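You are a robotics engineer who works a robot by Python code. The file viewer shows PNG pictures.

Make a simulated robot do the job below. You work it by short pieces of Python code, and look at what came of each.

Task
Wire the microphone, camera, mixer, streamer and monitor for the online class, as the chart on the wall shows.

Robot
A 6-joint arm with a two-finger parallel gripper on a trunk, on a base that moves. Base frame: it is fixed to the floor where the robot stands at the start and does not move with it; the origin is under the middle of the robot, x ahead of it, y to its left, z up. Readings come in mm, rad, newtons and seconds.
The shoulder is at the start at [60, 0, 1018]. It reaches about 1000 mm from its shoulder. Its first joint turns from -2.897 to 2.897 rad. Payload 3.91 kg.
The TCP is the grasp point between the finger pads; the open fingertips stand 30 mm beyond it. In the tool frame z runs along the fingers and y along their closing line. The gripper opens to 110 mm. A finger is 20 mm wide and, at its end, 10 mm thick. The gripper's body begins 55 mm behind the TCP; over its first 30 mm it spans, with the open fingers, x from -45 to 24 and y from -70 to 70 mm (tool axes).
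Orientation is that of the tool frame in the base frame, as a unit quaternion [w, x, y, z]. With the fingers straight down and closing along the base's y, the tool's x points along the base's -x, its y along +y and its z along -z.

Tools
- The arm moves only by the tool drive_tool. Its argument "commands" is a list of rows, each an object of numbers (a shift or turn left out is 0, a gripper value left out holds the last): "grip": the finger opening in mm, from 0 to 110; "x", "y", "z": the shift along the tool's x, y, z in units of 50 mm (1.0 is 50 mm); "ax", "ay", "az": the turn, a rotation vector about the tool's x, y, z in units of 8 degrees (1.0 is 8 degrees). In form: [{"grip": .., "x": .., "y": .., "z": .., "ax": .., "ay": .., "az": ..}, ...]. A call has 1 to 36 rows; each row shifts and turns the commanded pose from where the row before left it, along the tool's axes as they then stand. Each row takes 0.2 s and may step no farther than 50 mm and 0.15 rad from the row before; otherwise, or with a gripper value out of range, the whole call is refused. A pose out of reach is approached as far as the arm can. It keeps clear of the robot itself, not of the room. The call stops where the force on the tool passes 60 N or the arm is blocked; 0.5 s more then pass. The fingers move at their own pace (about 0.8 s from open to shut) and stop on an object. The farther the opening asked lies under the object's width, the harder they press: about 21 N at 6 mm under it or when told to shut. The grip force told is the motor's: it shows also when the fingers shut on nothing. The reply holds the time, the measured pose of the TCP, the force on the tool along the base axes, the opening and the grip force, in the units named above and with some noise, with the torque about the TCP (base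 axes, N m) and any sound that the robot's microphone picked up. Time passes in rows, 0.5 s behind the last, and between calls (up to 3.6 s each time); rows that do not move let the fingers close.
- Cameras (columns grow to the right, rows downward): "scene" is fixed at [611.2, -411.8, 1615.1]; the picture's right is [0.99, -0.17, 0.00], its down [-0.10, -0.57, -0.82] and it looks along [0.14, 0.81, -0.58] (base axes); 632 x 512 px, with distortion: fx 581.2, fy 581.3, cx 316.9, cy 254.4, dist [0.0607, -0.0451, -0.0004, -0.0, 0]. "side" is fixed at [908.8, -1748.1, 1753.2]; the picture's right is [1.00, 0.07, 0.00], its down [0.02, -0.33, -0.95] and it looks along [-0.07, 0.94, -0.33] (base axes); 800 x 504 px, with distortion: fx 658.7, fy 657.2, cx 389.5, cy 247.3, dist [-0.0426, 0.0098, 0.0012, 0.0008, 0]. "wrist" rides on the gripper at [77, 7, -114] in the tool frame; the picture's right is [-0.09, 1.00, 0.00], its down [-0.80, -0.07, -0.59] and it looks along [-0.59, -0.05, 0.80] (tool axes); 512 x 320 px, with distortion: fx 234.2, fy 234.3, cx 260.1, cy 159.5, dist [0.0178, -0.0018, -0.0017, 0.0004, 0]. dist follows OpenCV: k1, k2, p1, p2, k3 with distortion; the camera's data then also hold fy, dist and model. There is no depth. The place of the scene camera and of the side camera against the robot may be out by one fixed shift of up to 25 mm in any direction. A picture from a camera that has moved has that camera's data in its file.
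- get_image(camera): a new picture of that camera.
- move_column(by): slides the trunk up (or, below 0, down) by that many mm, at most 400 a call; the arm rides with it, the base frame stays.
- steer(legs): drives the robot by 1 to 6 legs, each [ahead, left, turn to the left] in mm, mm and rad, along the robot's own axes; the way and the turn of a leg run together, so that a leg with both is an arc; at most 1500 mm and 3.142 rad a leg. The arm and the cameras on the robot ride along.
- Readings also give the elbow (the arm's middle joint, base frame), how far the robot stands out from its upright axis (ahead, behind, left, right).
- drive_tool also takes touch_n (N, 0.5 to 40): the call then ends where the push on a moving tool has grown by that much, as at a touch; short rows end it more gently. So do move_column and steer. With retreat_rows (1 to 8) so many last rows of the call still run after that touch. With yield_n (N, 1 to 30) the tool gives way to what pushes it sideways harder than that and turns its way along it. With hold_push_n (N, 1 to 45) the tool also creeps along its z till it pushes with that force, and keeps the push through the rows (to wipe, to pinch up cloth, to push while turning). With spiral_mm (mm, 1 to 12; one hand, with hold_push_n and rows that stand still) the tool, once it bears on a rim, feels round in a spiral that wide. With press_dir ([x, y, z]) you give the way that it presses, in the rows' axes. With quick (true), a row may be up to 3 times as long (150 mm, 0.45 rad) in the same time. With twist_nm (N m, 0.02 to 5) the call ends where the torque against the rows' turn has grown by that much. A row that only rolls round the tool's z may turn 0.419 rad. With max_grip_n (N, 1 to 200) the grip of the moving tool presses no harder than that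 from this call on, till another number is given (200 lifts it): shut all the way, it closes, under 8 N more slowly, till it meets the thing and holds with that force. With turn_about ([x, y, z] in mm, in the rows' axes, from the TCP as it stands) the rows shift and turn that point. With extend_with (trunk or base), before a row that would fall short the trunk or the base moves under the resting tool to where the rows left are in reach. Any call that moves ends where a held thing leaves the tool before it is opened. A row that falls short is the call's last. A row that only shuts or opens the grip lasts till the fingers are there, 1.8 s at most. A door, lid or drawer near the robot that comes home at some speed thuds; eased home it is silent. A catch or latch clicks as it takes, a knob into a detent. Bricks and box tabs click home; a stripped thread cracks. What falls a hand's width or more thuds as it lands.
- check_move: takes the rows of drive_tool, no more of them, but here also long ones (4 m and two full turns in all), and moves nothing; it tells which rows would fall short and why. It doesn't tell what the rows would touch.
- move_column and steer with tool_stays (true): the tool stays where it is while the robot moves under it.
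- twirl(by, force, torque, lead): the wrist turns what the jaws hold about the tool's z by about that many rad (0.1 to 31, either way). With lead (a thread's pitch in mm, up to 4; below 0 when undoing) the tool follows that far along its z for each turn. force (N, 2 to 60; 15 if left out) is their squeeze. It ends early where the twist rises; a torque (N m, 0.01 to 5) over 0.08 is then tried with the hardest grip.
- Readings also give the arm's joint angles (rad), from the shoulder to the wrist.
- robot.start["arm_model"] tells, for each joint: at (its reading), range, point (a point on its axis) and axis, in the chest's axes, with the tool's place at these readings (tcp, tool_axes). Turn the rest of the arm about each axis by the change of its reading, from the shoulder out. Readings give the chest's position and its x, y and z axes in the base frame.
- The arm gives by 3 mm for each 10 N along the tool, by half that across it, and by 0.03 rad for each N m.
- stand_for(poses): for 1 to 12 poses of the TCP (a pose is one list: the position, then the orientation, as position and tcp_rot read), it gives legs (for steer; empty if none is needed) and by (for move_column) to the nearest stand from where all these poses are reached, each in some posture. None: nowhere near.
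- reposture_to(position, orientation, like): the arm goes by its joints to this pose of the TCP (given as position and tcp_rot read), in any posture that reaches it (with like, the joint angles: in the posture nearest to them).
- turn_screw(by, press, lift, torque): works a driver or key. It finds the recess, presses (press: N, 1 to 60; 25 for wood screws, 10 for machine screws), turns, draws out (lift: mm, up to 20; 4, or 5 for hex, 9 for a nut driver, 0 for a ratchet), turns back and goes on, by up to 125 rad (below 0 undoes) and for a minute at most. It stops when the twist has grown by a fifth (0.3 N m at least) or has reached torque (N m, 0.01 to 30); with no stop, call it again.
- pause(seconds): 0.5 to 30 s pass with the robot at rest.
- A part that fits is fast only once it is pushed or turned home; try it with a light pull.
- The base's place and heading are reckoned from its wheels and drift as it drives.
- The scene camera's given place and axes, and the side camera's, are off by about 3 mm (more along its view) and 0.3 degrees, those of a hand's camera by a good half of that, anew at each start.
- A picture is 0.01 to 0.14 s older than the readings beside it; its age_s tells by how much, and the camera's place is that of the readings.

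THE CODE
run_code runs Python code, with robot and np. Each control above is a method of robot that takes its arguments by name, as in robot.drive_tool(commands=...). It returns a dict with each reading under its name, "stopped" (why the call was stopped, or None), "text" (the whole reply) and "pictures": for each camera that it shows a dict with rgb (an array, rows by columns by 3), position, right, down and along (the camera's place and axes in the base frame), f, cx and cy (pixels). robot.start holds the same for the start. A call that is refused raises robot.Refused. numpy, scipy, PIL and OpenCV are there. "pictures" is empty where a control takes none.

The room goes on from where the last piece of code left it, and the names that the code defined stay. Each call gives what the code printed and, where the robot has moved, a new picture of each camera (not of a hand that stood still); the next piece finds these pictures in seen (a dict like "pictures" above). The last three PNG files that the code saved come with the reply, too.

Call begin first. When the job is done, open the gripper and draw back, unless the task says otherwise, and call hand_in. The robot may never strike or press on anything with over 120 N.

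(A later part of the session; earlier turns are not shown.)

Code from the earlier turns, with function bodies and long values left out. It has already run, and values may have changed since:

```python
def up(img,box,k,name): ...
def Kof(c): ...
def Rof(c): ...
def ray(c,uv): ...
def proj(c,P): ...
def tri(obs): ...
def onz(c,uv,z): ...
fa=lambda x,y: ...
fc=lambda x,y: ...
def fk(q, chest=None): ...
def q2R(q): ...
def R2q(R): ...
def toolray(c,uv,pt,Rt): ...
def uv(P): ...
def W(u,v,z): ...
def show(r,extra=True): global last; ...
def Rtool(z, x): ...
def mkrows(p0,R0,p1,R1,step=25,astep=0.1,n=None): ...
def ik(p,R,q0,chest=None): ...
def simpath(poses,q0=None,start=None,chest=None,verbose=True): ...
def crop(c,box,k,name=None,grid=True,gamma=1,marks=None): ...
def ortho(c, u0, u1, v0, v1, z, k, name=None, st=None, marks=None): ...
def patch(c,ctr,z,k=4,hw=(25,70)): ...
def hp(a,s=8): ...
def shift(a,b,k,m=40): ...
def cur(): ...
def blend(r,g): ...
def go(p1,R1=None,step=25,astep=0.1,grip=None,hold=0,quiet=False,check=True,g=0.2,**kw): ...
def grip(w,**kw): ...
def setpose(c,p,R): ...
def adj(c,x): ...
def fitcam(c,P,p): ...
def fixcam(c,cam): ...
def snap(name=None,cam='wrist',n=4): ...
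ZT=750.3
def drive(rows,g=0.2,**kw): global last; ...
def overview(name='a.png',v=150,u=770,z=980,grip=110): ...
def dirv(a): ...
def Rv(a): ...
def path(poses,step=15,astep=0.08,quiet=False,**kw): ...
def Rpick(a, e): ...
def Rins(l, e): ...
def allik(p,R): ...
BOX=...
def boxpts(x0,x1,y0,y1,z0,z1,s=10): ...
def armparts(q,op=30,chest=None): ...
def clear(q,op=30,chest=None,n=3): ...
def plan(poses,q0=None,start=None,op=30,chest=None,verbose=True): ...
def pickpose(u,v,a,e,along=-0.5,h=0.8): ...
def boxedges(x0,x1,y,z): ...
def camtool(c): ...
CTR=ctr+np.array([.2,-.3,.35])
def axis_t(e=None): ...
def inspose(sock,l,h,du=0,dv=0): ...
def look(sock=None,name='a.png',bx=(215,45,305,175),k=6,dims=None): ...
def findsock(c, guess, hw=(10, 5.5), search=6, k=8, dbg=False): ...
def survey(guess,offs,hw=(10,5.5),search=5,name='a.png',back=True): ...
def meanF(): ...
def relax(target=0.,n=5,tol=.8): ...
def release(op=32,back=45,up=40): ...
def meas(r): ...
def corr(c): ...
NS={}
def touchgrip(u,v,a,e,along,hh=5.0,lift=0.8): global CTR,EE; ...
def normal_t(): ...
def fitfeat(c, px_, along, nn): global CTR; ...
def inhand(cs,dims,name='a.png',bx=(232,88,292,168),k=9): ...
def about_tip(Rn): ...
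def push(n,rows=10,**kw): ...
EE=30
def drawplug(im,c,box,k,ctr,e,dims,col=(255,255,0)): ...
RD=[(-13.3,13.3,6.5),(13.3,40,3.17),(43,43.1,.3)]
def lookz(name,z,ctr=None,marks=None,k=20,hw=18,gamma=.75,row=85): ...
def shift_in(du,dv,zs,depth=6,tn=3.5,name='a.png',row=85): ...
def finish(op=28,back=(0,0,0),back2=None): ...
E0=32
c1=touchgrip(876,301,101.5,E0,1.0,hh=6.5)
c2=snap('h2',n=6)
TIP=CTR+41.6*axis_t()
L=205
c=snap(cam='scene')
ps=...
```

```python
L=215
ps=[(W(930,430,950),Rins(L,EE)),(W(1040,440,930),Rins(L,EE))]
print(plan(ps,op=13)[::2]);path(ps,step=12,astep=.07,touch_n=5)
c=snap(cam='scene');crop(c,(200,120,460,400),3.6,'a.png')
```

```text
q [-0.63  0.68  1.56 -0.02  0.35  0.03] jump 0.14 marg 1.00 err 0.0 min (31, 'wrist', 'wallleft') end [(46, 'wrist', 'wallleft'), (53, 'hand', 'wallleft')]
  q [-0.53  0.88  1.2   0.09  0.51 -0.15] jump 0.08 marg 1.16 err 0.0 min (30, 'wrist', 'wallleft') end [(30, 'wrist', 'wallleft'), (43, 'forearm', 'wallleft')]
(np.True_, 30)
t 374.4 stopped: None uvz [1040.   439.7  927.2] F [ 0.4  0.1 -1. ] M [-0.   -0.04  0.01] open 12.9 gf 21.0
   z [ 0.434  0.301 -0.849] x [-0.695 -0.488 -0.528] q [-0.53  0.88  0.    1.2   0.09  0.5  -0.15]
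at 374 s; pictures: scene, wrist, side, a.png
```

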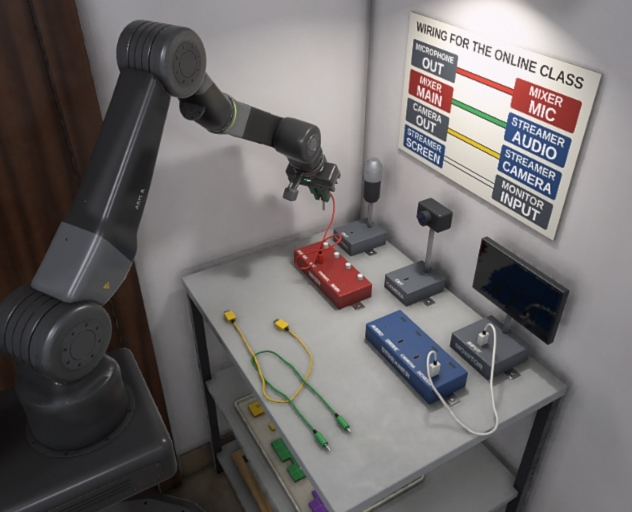

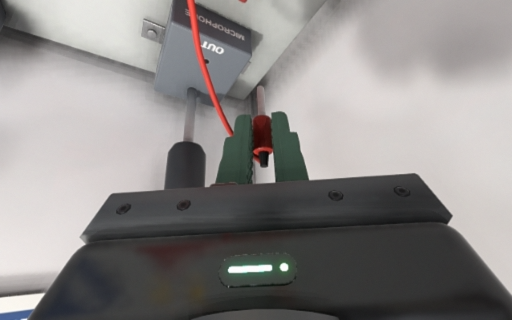

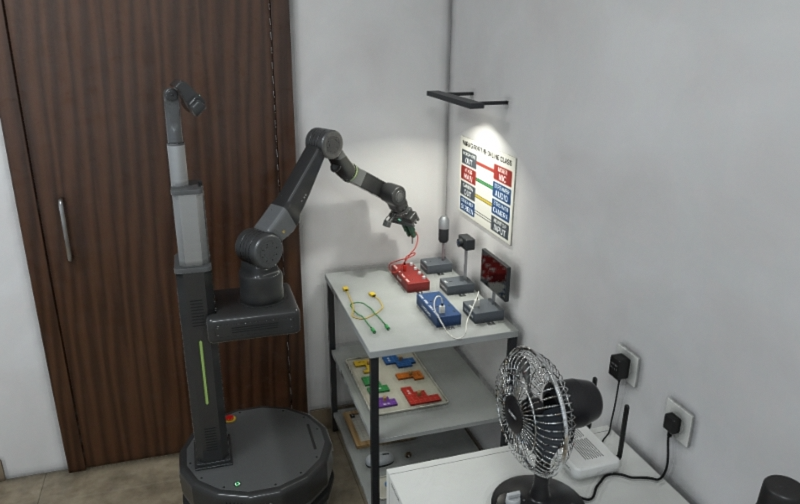

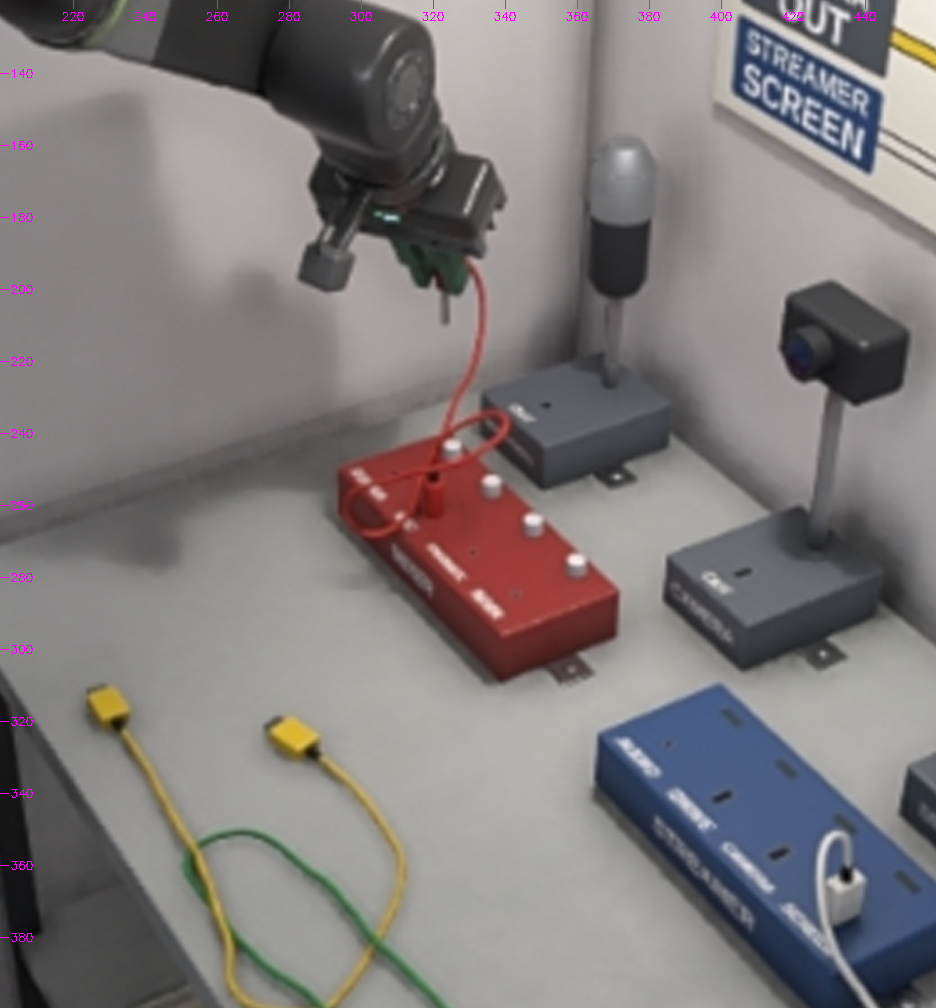

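```python
dl=dirv(L)
ps=[inspose(NS['MOUT'],L,45,du=-10,dv=5),inspose(NS['MOUT'],L,12,du=-9*dl[0],dv=-9*dl[1])]
print(plan(ps,op=13)[::2]);path(ps,step=8,astep=.07,touch_n=3)
c=look(NS['MOUT'],dims=RD,bx=(215,35,305,170))
c=snap(cam='scene');crop(c,(240,140,420,320),5,'b.png')
```

```text
q [-0.45  1.02  1.01  0.16  0.57 -0.27] jump 0.07 marg 0.97 err 0.0 min (35, 'wrist', 'wallleft') end [(38, 'fingers', 'mic'), (39, 'hand', 'mic')]
  q [-0.44  1.1   0.94  0.17  0.55 -0.29] jump 0.04 marg 0.91 err 0.0 min (21, 'fingers', 'mic') end [(21, 'fingers', 'mic'), (24, 'hand', 'mic')]
(np.True_, 21)
t 379.4 stopped: None uvz [1119.8  421.5  862.7] F [-0.3 -0.5  0.2] M [ 0.02 -0.03 -0.04] open 12.9 gf 21.1
   z [ 0.434  0.301 -0.849] x [-0.695 -0.488 -0.528] q [-0.44  1.1   0.    0.94  0.17  0.55 -0.29]
at 379 s; pictures: scene, wrist, side, a.png, b.png
```

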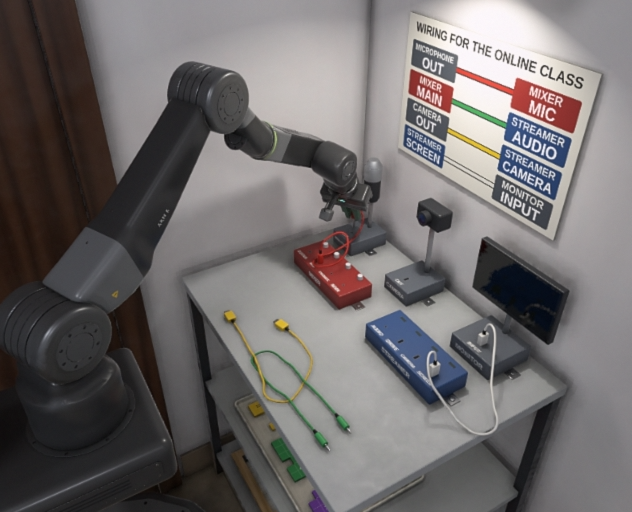

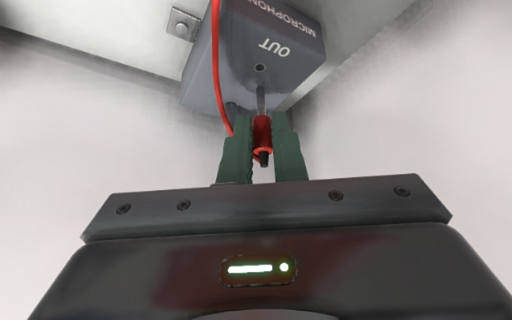

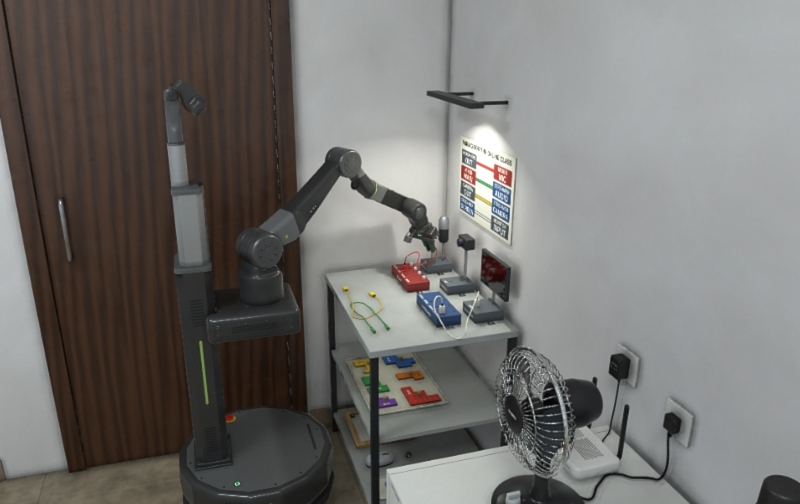

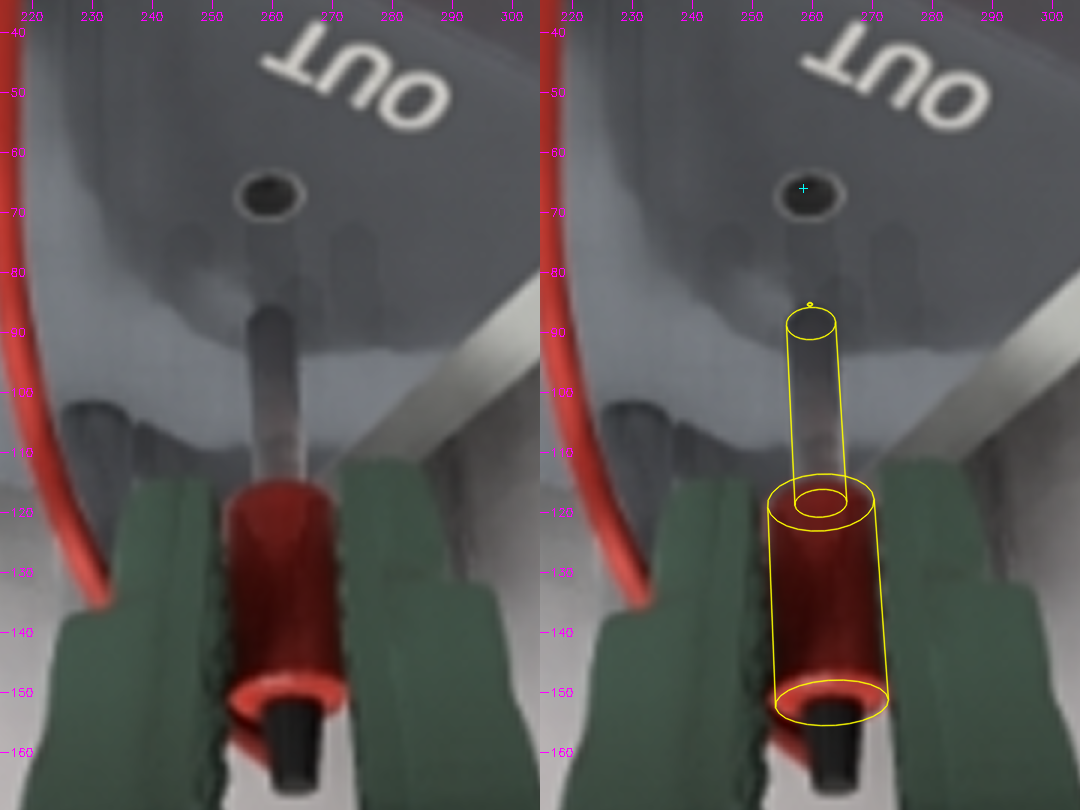

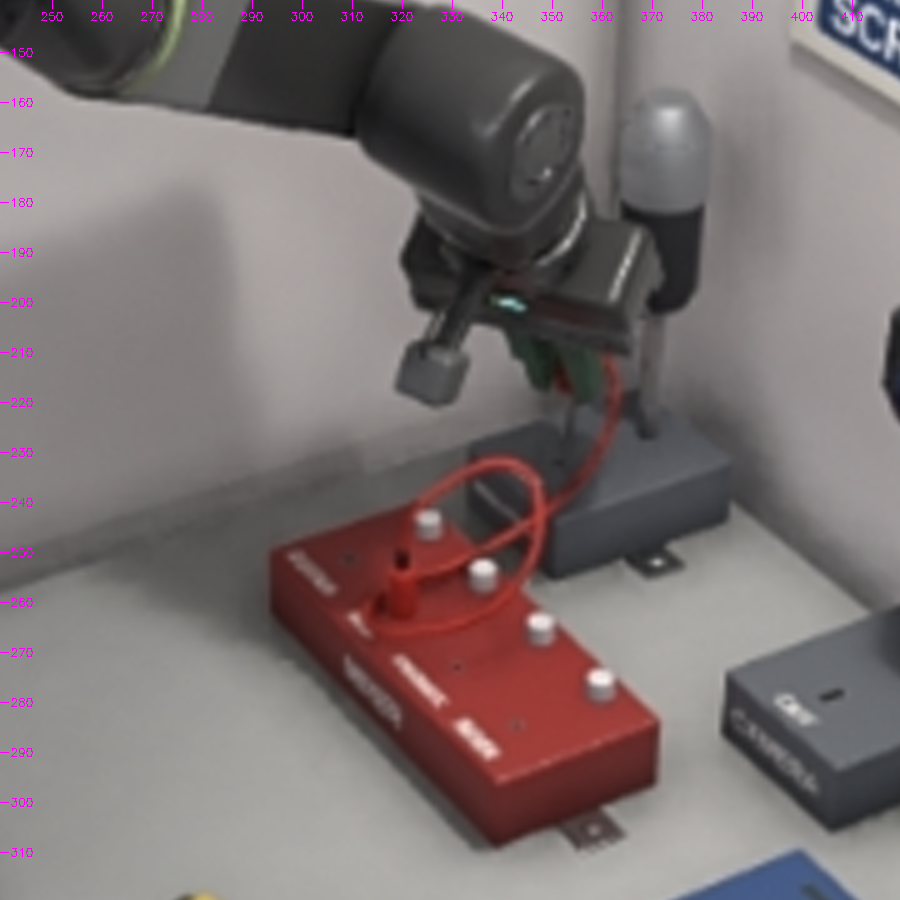

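```python
r=go(cur()[0]-[0,0,18],step=1,touch_n=2,g=0)
tz=uv(cur()[0]+cur()[1]@TIP)[2]
c=lookz('a.png',tz,row=58)
P=findsock(c,(NS['MOUT'][0],NS['MOUT'][1],tz),hw=(5,5),search=3)[1:3];print(P,P[0]-uv(cur()[0]+cur()[1]@TIP))
```

```text
t 382.9 stopped: stopped in row 15: the force on the tool changed by as much as was asked; the commanded pose now lies on the row's line, as far along as the tool got uvz [1119.6  421.5  852.4] F [-0.3  0.1  1.5] M [0.02 0.02 0.01] open 12.9 gf 20.8
   z [ 0.434  0.301 -0.849] x [-0.695 -0.488 -0.528] q [-0.44  1.12  0.    0.94  0.17  0.53 -0.29]
   err [ 0.6 -0.1  7. ] 0.12
tip [1134.43  431.96  791.86]
(array([1126.965,  427.966,  791.863]), 0.9280483722686768) [-7.467 -3.996  0.   ]
at 383 s; pictures: scene, wrist, side, a.png
```

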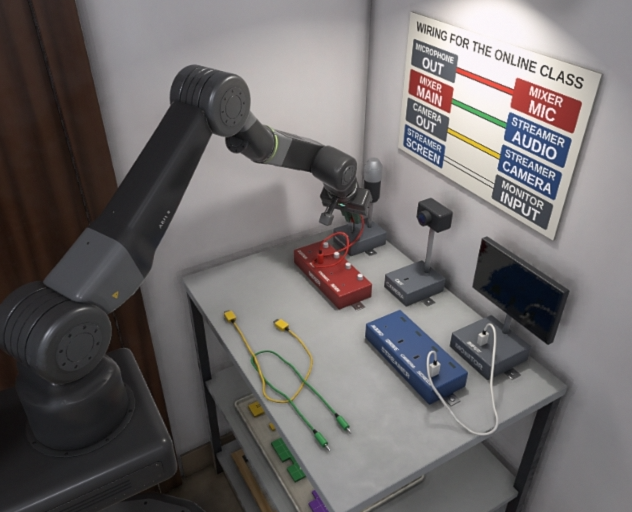

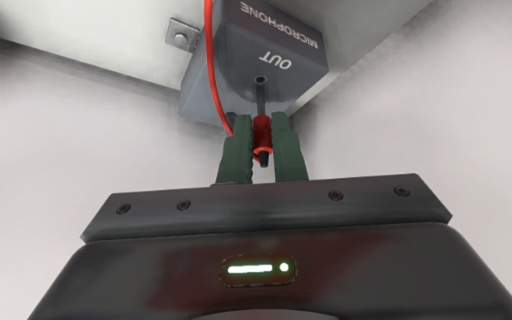

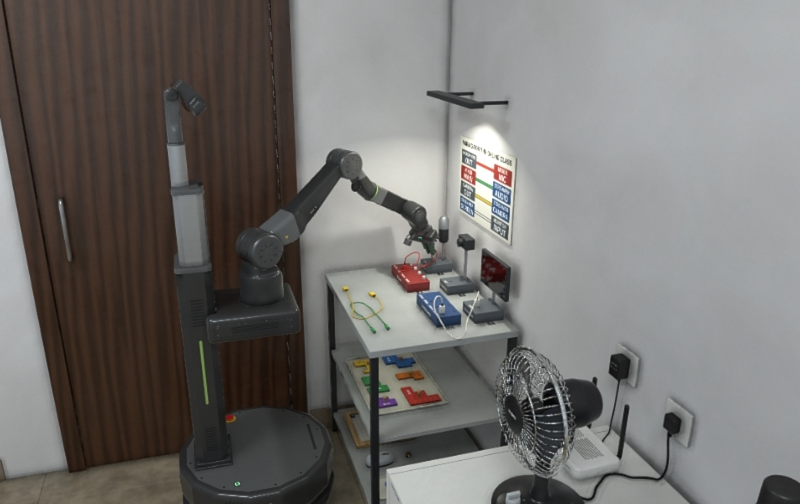

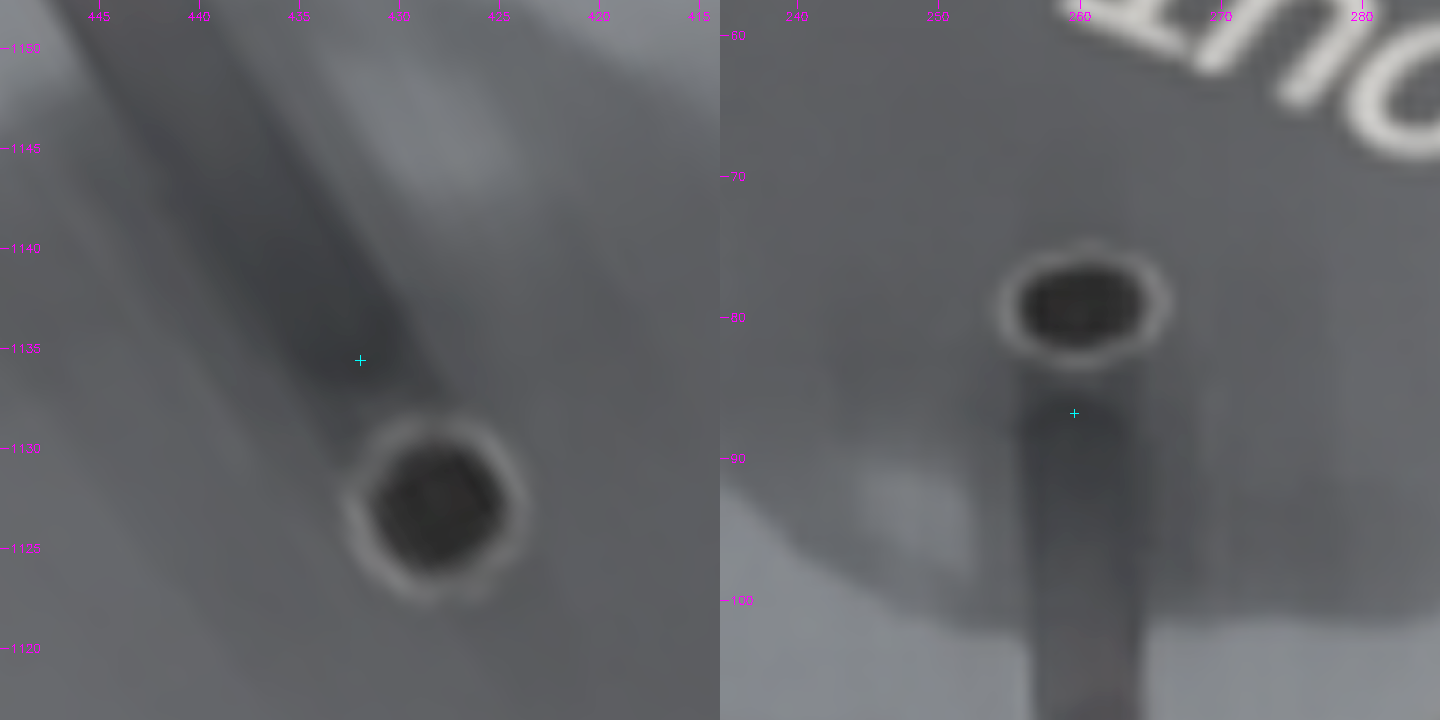

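```python
c=shift_in(-7.8,-4.3,tz,depth=9,row=70)
```

```text
t 388.7 stopped: stopped in row 18: the force on the tool changed by as much as was asked; the commanded pose now lies on the row's line, as far along as the tool got uvz [1111.4  417.2  842.1] F [1.2 3.1 0.6] M [ 0.16 -0.06  0.  ] open 12.9 gf 21.2
   z [ 0.437  0.305 -0.846] x [-0.693 -0.486 -0.533] q [-0.44  1.12  0.    0.98  0.19  0.49 -0.32]
   err [ 0.3 -0.  -1.3] 0.3
tip [1126.63  427.66  781.56]
at 389 s; pictures: scene, wrist, side, a.png
```

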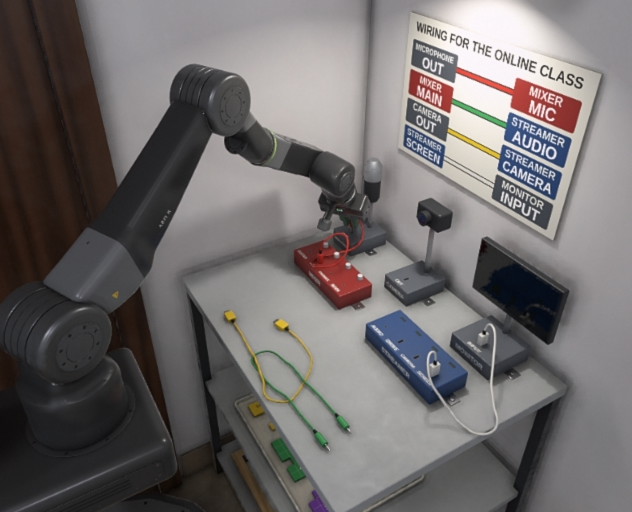

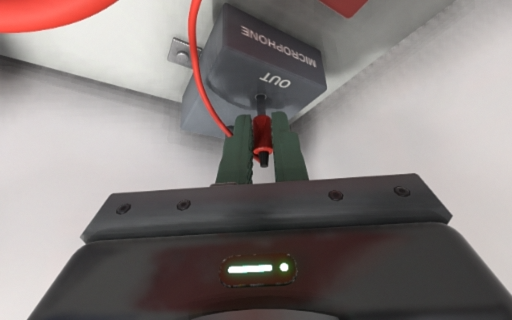

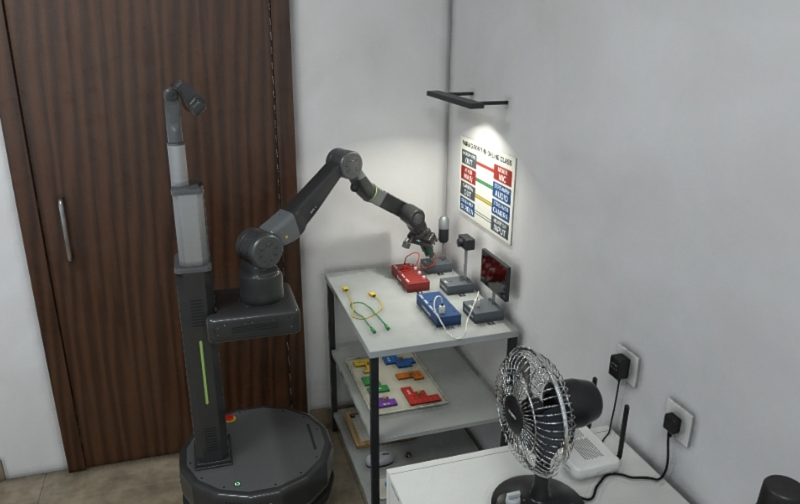

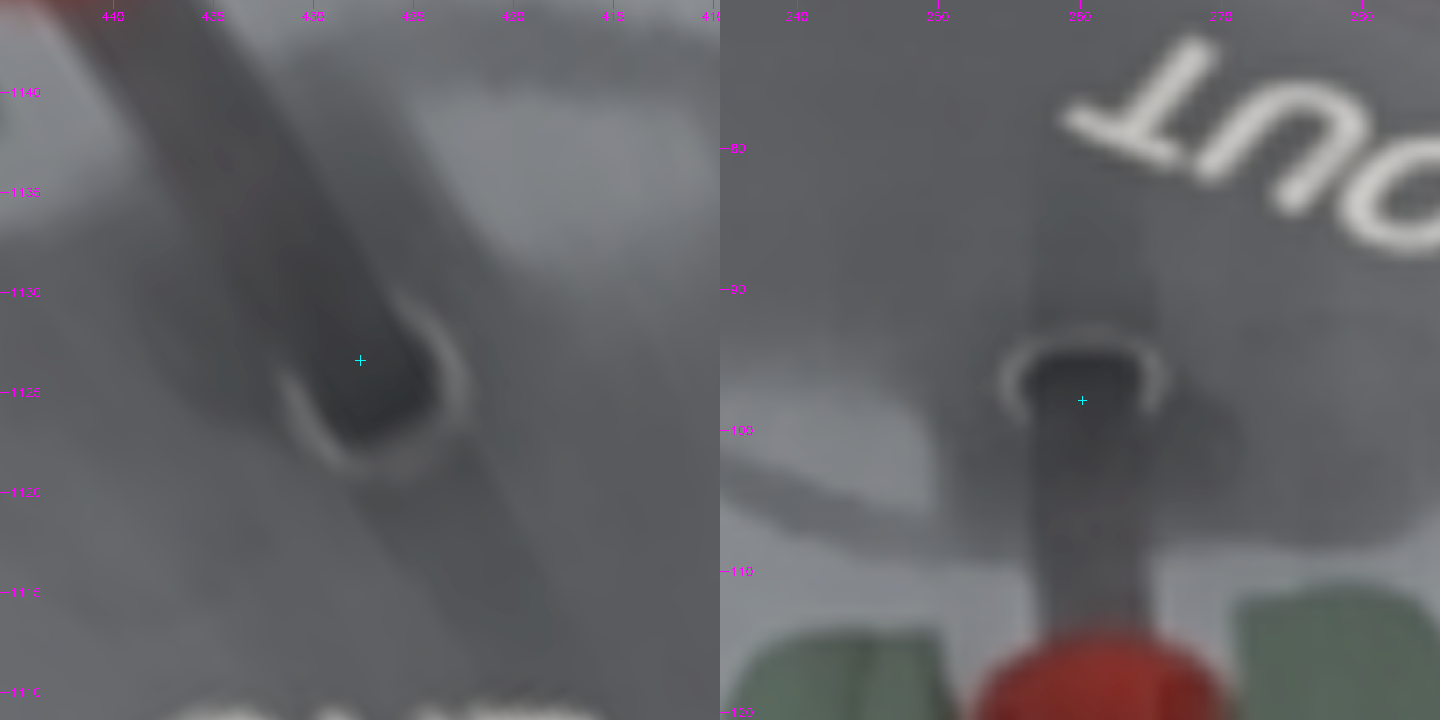

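```python
F=meanF();print(F);go(cur()[0]+W(F[0]*.15,F[1]*.15,0),g=0,quiet=True,check=False);print(meanF())
r=push(12,12)
F=uv(r['contact_force'])
r=push(14,16)
c=lookz('a.png',tz,row=85)
c=snap(cam='scene');crop(c,(240,140,420,320),5,'b.png')
```

```text
[1.98  2.368 0.6  ]
[2.603 2.343 0.96 ]
t 392.8 stopped: None uvz [1110.5  416.6  827.4] F [0.7 1.6 7.1] M [ 0.15 -0.09  0.01] open 12.9 gf 20.9
   tip [1126.3  427.1  767. ] meanF [-0.37, 0.73, 7.04] | 
t 396.1 stopped: None uvz [1111.   417.5  820.1] F [-0.2  0.7 13.4] M [ 0.11 -0.12  0.  ] open 12.9 gf 21.6
   >> heard: snap
   tip [1127.2  428.3  759.8] meanF [-0.52, 1.04, 11.43] | heard: snap
tip [1127.18  428.26  759.82]
at 396 s; pictures: scene, wrist, side, a.png, b.png
```

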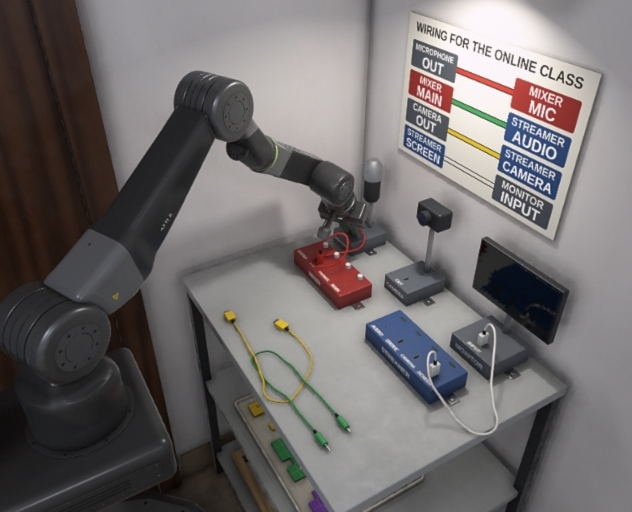

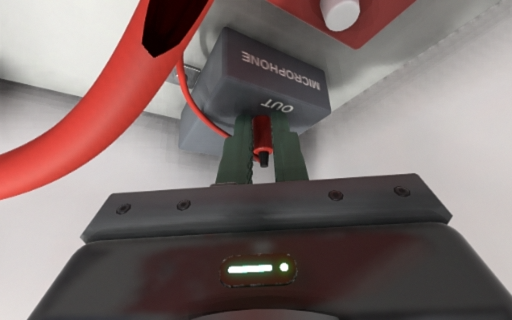

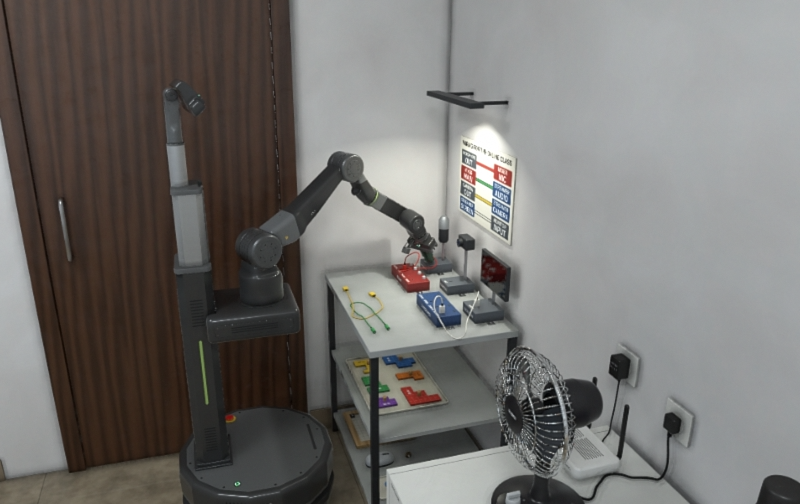

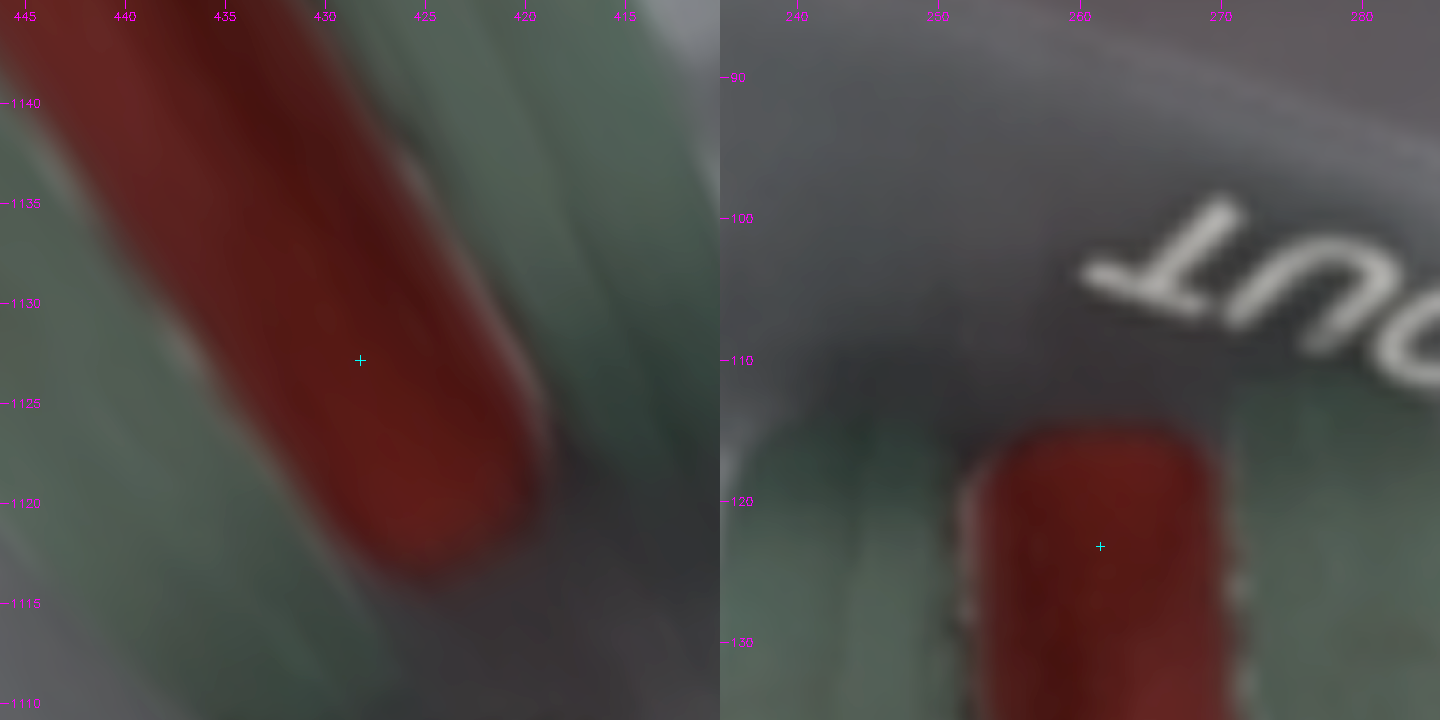

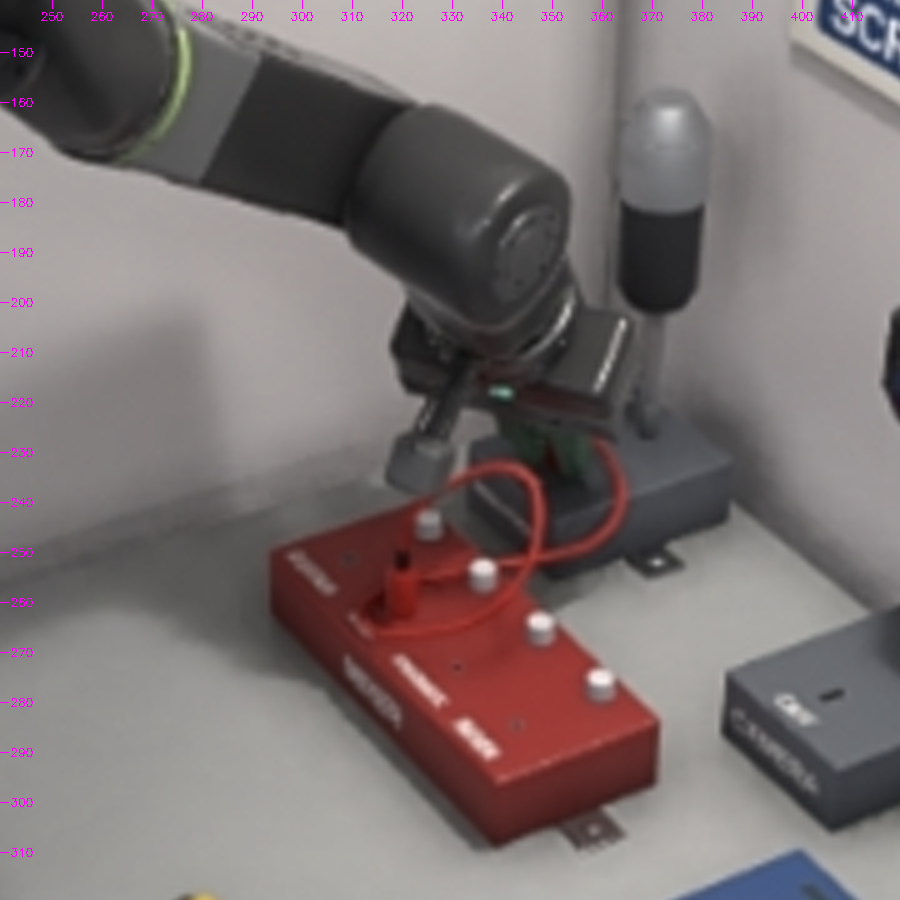

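```python
c=finish(24,(-15,-10,42),(-45,-25,110))
crop(c,(150,0,350,150),5,'a.png',gamma=.8)
c=snap(cam='scene');crop(c,(260,170,420,320),6,'b.png')
```

```text
F [-0.   1.6 13.5] z 820.1
   F [-1.9  0.8 10.2] z 820.2
   F [-0.3  0.2  6.6] z 820.2
   F [ 1.  -0.4  2.5] z 820.3
   F [ 1.6 -0.6  2.5] z 820.3
   F [ 0.9 -0.3  2.9] z 820.3
   F [ 2.2 -0.8 -1.6] z 821.8
   F [ 1.1  1.1 -2.2] z 821.8
   F [2.  1.6 1.6]
   F [1.8 1.6 2. ] z 821.7
   F [1.7 0.9 2.2] z 821.8
t 406.5 stopped: None uvz [1112.2  416.8  821.5] F [ 0.   0.4 -0.1] M [0.02 0.02 0.  ] open 23.9 gf 0.0
  q [-0.44  1.05  1.05  0.19  0.5  -0.32] jump 0.05 marg 0.96 err 0.0 min (24, 'camera', 'rplug1') end [(42, 'fingers', 'mic'), (46, 'camera', 'rplug1')]
  q [-0.43  0.89  1.16  0.18  0.55 -0.31] jump 0.04 marg 1.04 err 0.0 min (50, 'fingers', 'mic') end [(74, 'wrist', 'wallleft'), (76, 'fingers', 'mic')]
(np.True_, 24)
t 411.7 stopped: None uvz [1066.4  393.   931.6] F [-0.1  0.3  0.7] M [-0.02  0.02  0.01] open 23.9 gf 0.0
   z [ 0.434  0.301 -0.849] x [-0.695 -0.488 -0.528] q [-0.44  0.89  0.    1.16  0.17  0.55 -0.3 ]
at 412 s; pictures: scene, wrist, side, a.png, b.png
```

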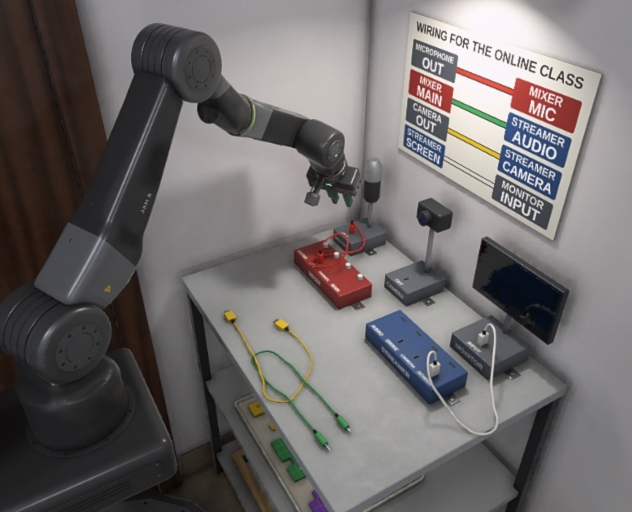

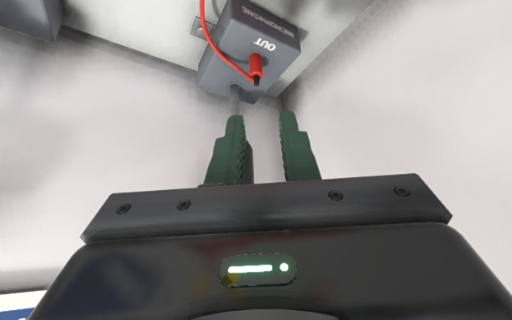

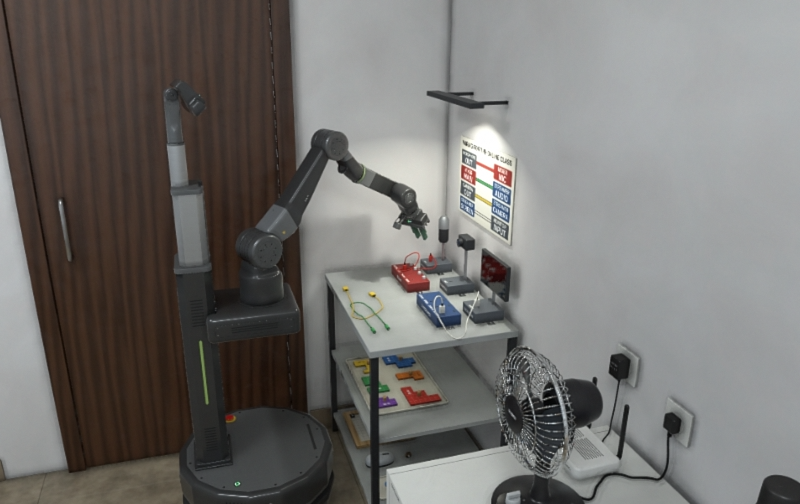

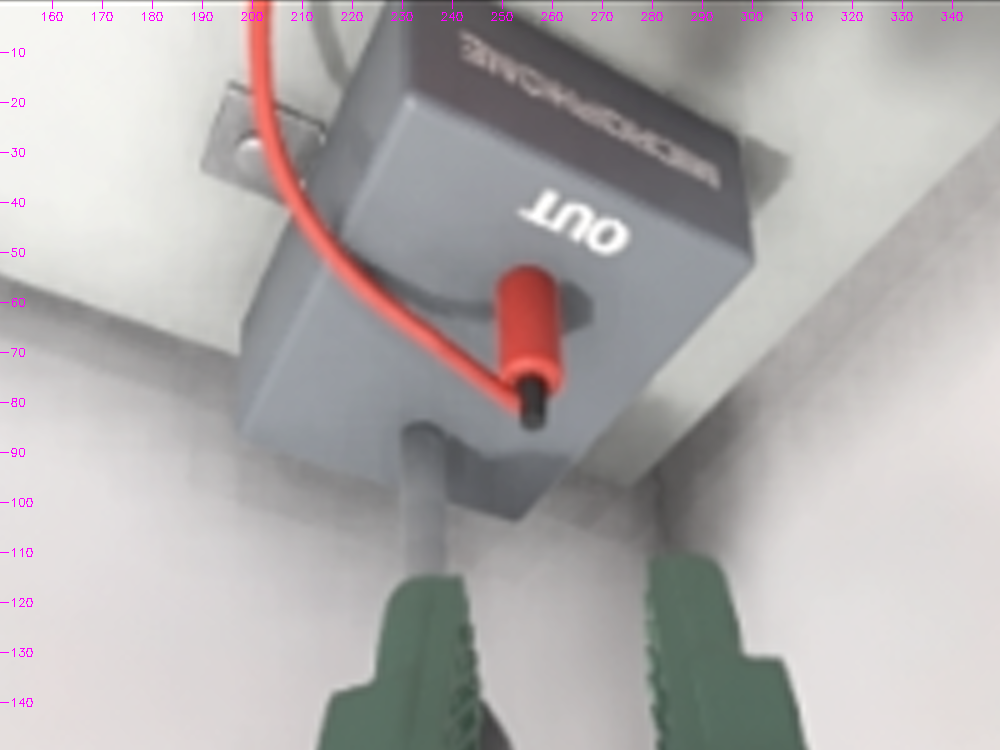

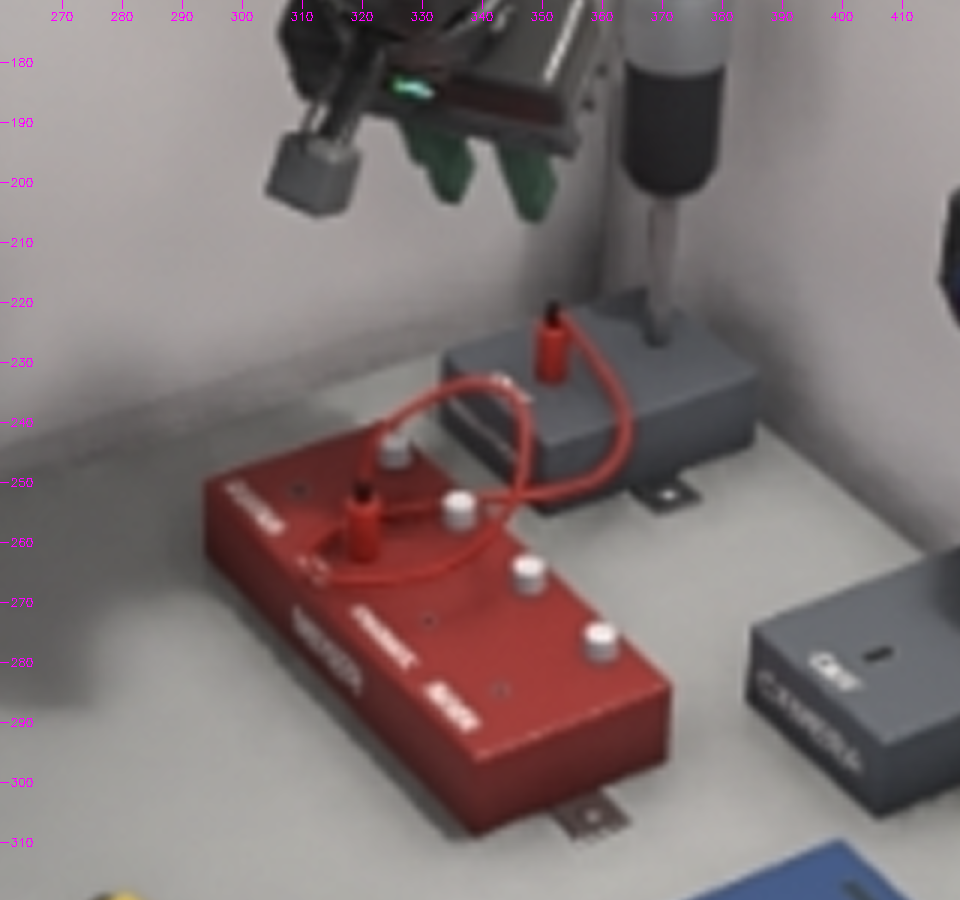

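```python
BOX['rplug1']=(975,1060,325,380,791,870);BOX['rplug2']=(1110,1140,385,440,791,835)
ps=[(W(950,280,980),Rv(20)),(W(820,30,930),Rv(92)),(W(785,-10,845),Rv(92))]
print(plan(ps)[::2]);path(ps,step=25,astep=.12)
c=snap('g2a');ortho(c,730,830,-95,5,ZT+5.5,9,'a.png')
```

```text
q [-0.38  0.71  1.27  0.    1.15  0.02] jump 0.09 marg 0.85 err 0.0 min (63, 'fingers', 'rplug1') end [(114, 'fingers', 'rplug1'), (124, 'wrist', 'wallleft')]
  q [ 0.1   0.55  1.75  0.    0.84 -1.71] jump 0.14 marg 0.88 err 0.0 min (117, 'fingers', 'rplug1') end [(148, 'fingers', 'wplug1'), (156, 'hand', 'wplug1')]
  q [ 0.21  0.71  1.85  0.    0.58 -1.82] jump 0.05 marg 0.80 err 0.0 min (95, 'fingers', 'table') end [(95, 'fingers', 'table'), (140, 'hand', 'wplug1')]
(np.True_, 63)
t 416.9 stopped: None uvz [785.5  -9.1 842.9] F [-0.2 -0.6  0.6] M [ 0.01 -0.   -0.06] open 23.9 gf 0.0
   z [ 0.006  0.002 -1.   ] x [ 0.032 -0.999 -0.002] q [ 0.21  0.71  0.    1.86  0.    0.57 -1.82]
at 417 s; pictures: scene, wrist, side, a.png
```

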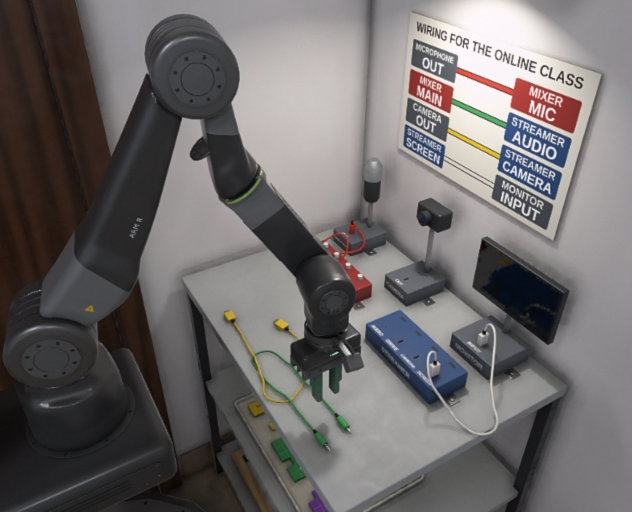

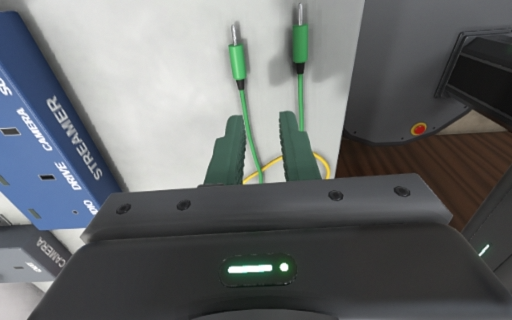

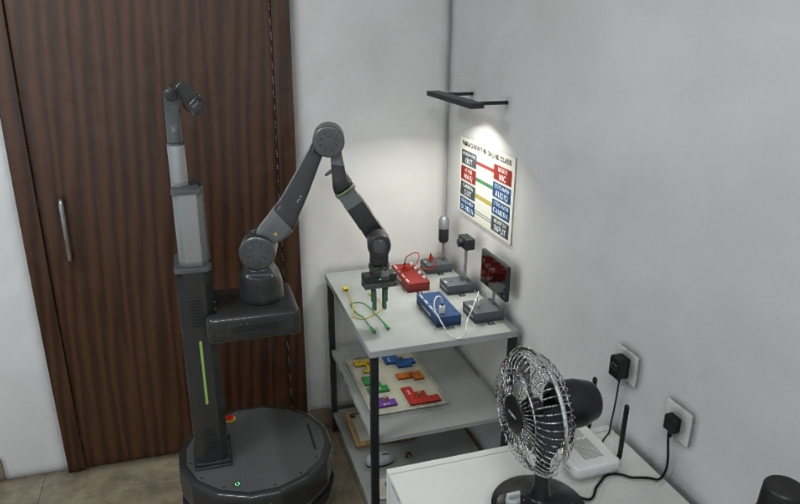

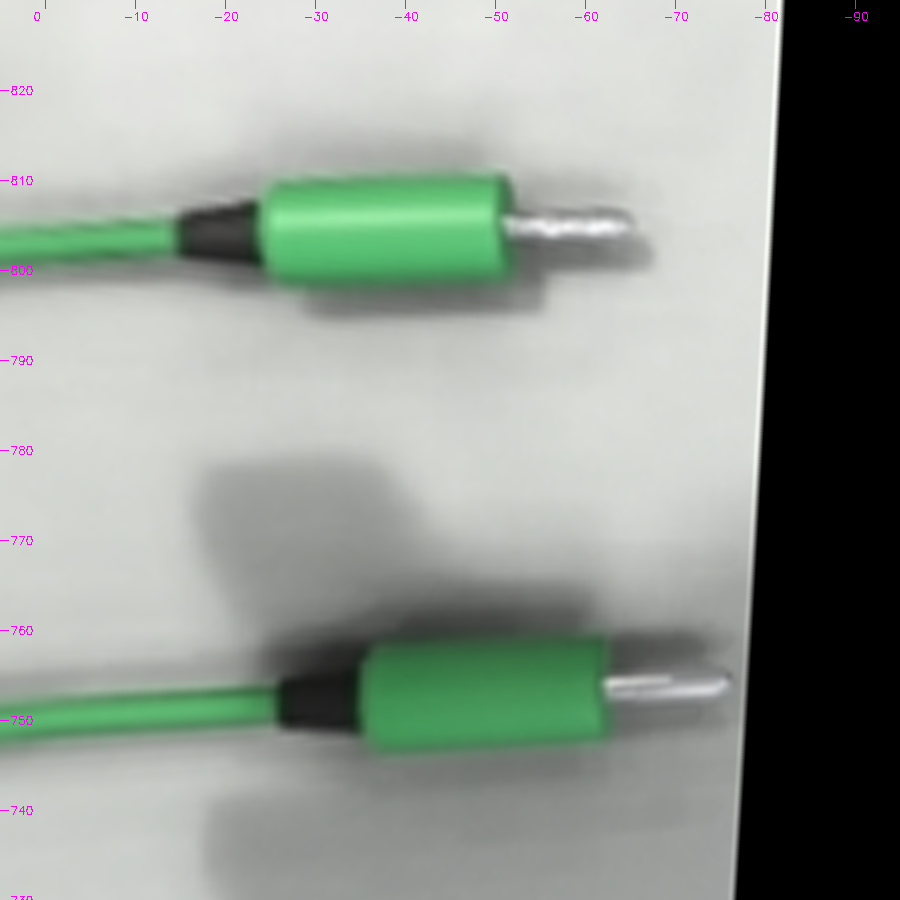

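```python
E0=30
pp,Rp=pickpose(804.5,-38.2,-88,E0,0.5)
ps=[(pp+[0,0,55],Rp),(pp,Rp)];print(plan(ps)[::2])
go(pp+[0,0,55],Rp,grip=25,quiet=True)
go(pp+[0,0,12],Rp,step=6,touch_n=4)
c=snap('g2c');ortho(c,775,835,-80,0,ZT+6,10,'a.png',marks=[(804.5,-38.2)])
```

```text
q [-0.07  1.01  2.04 -1.48  1.05 -0.11] jump 0.27 marg 0.58 err 0.0 min (70, 'fingers', 'table') end [(70, 'fingers', 'table'), (76, 'hand', 'table')]
  q [-0.06  1.16  1.99 -1.55  1.05  0.01] jump 0.05 marg 0.63 err 0.0 min (15, 'fingers', 'table') end [(15, 'fingers', 'table'), (21, 'hand', 'table')]
(np.True_, 15)
t 421.7 stopped: None uvz [802.7 -19.1 785.5] F [ 0.2 -0.3  0.2] M [-0.01  0.    0.03] open 24.7 gf 0.1
   z [ 0.029 -0.863 -0.504] x [ 0.017 -0.504  0.864] q [-0.06  1.12  0.    2.   -1.54  1.04 -0.01]
   err [-1.1 -1.4 -1.3] 0.29
at 422 s; pictures: scene, wrist, side, a.png
```

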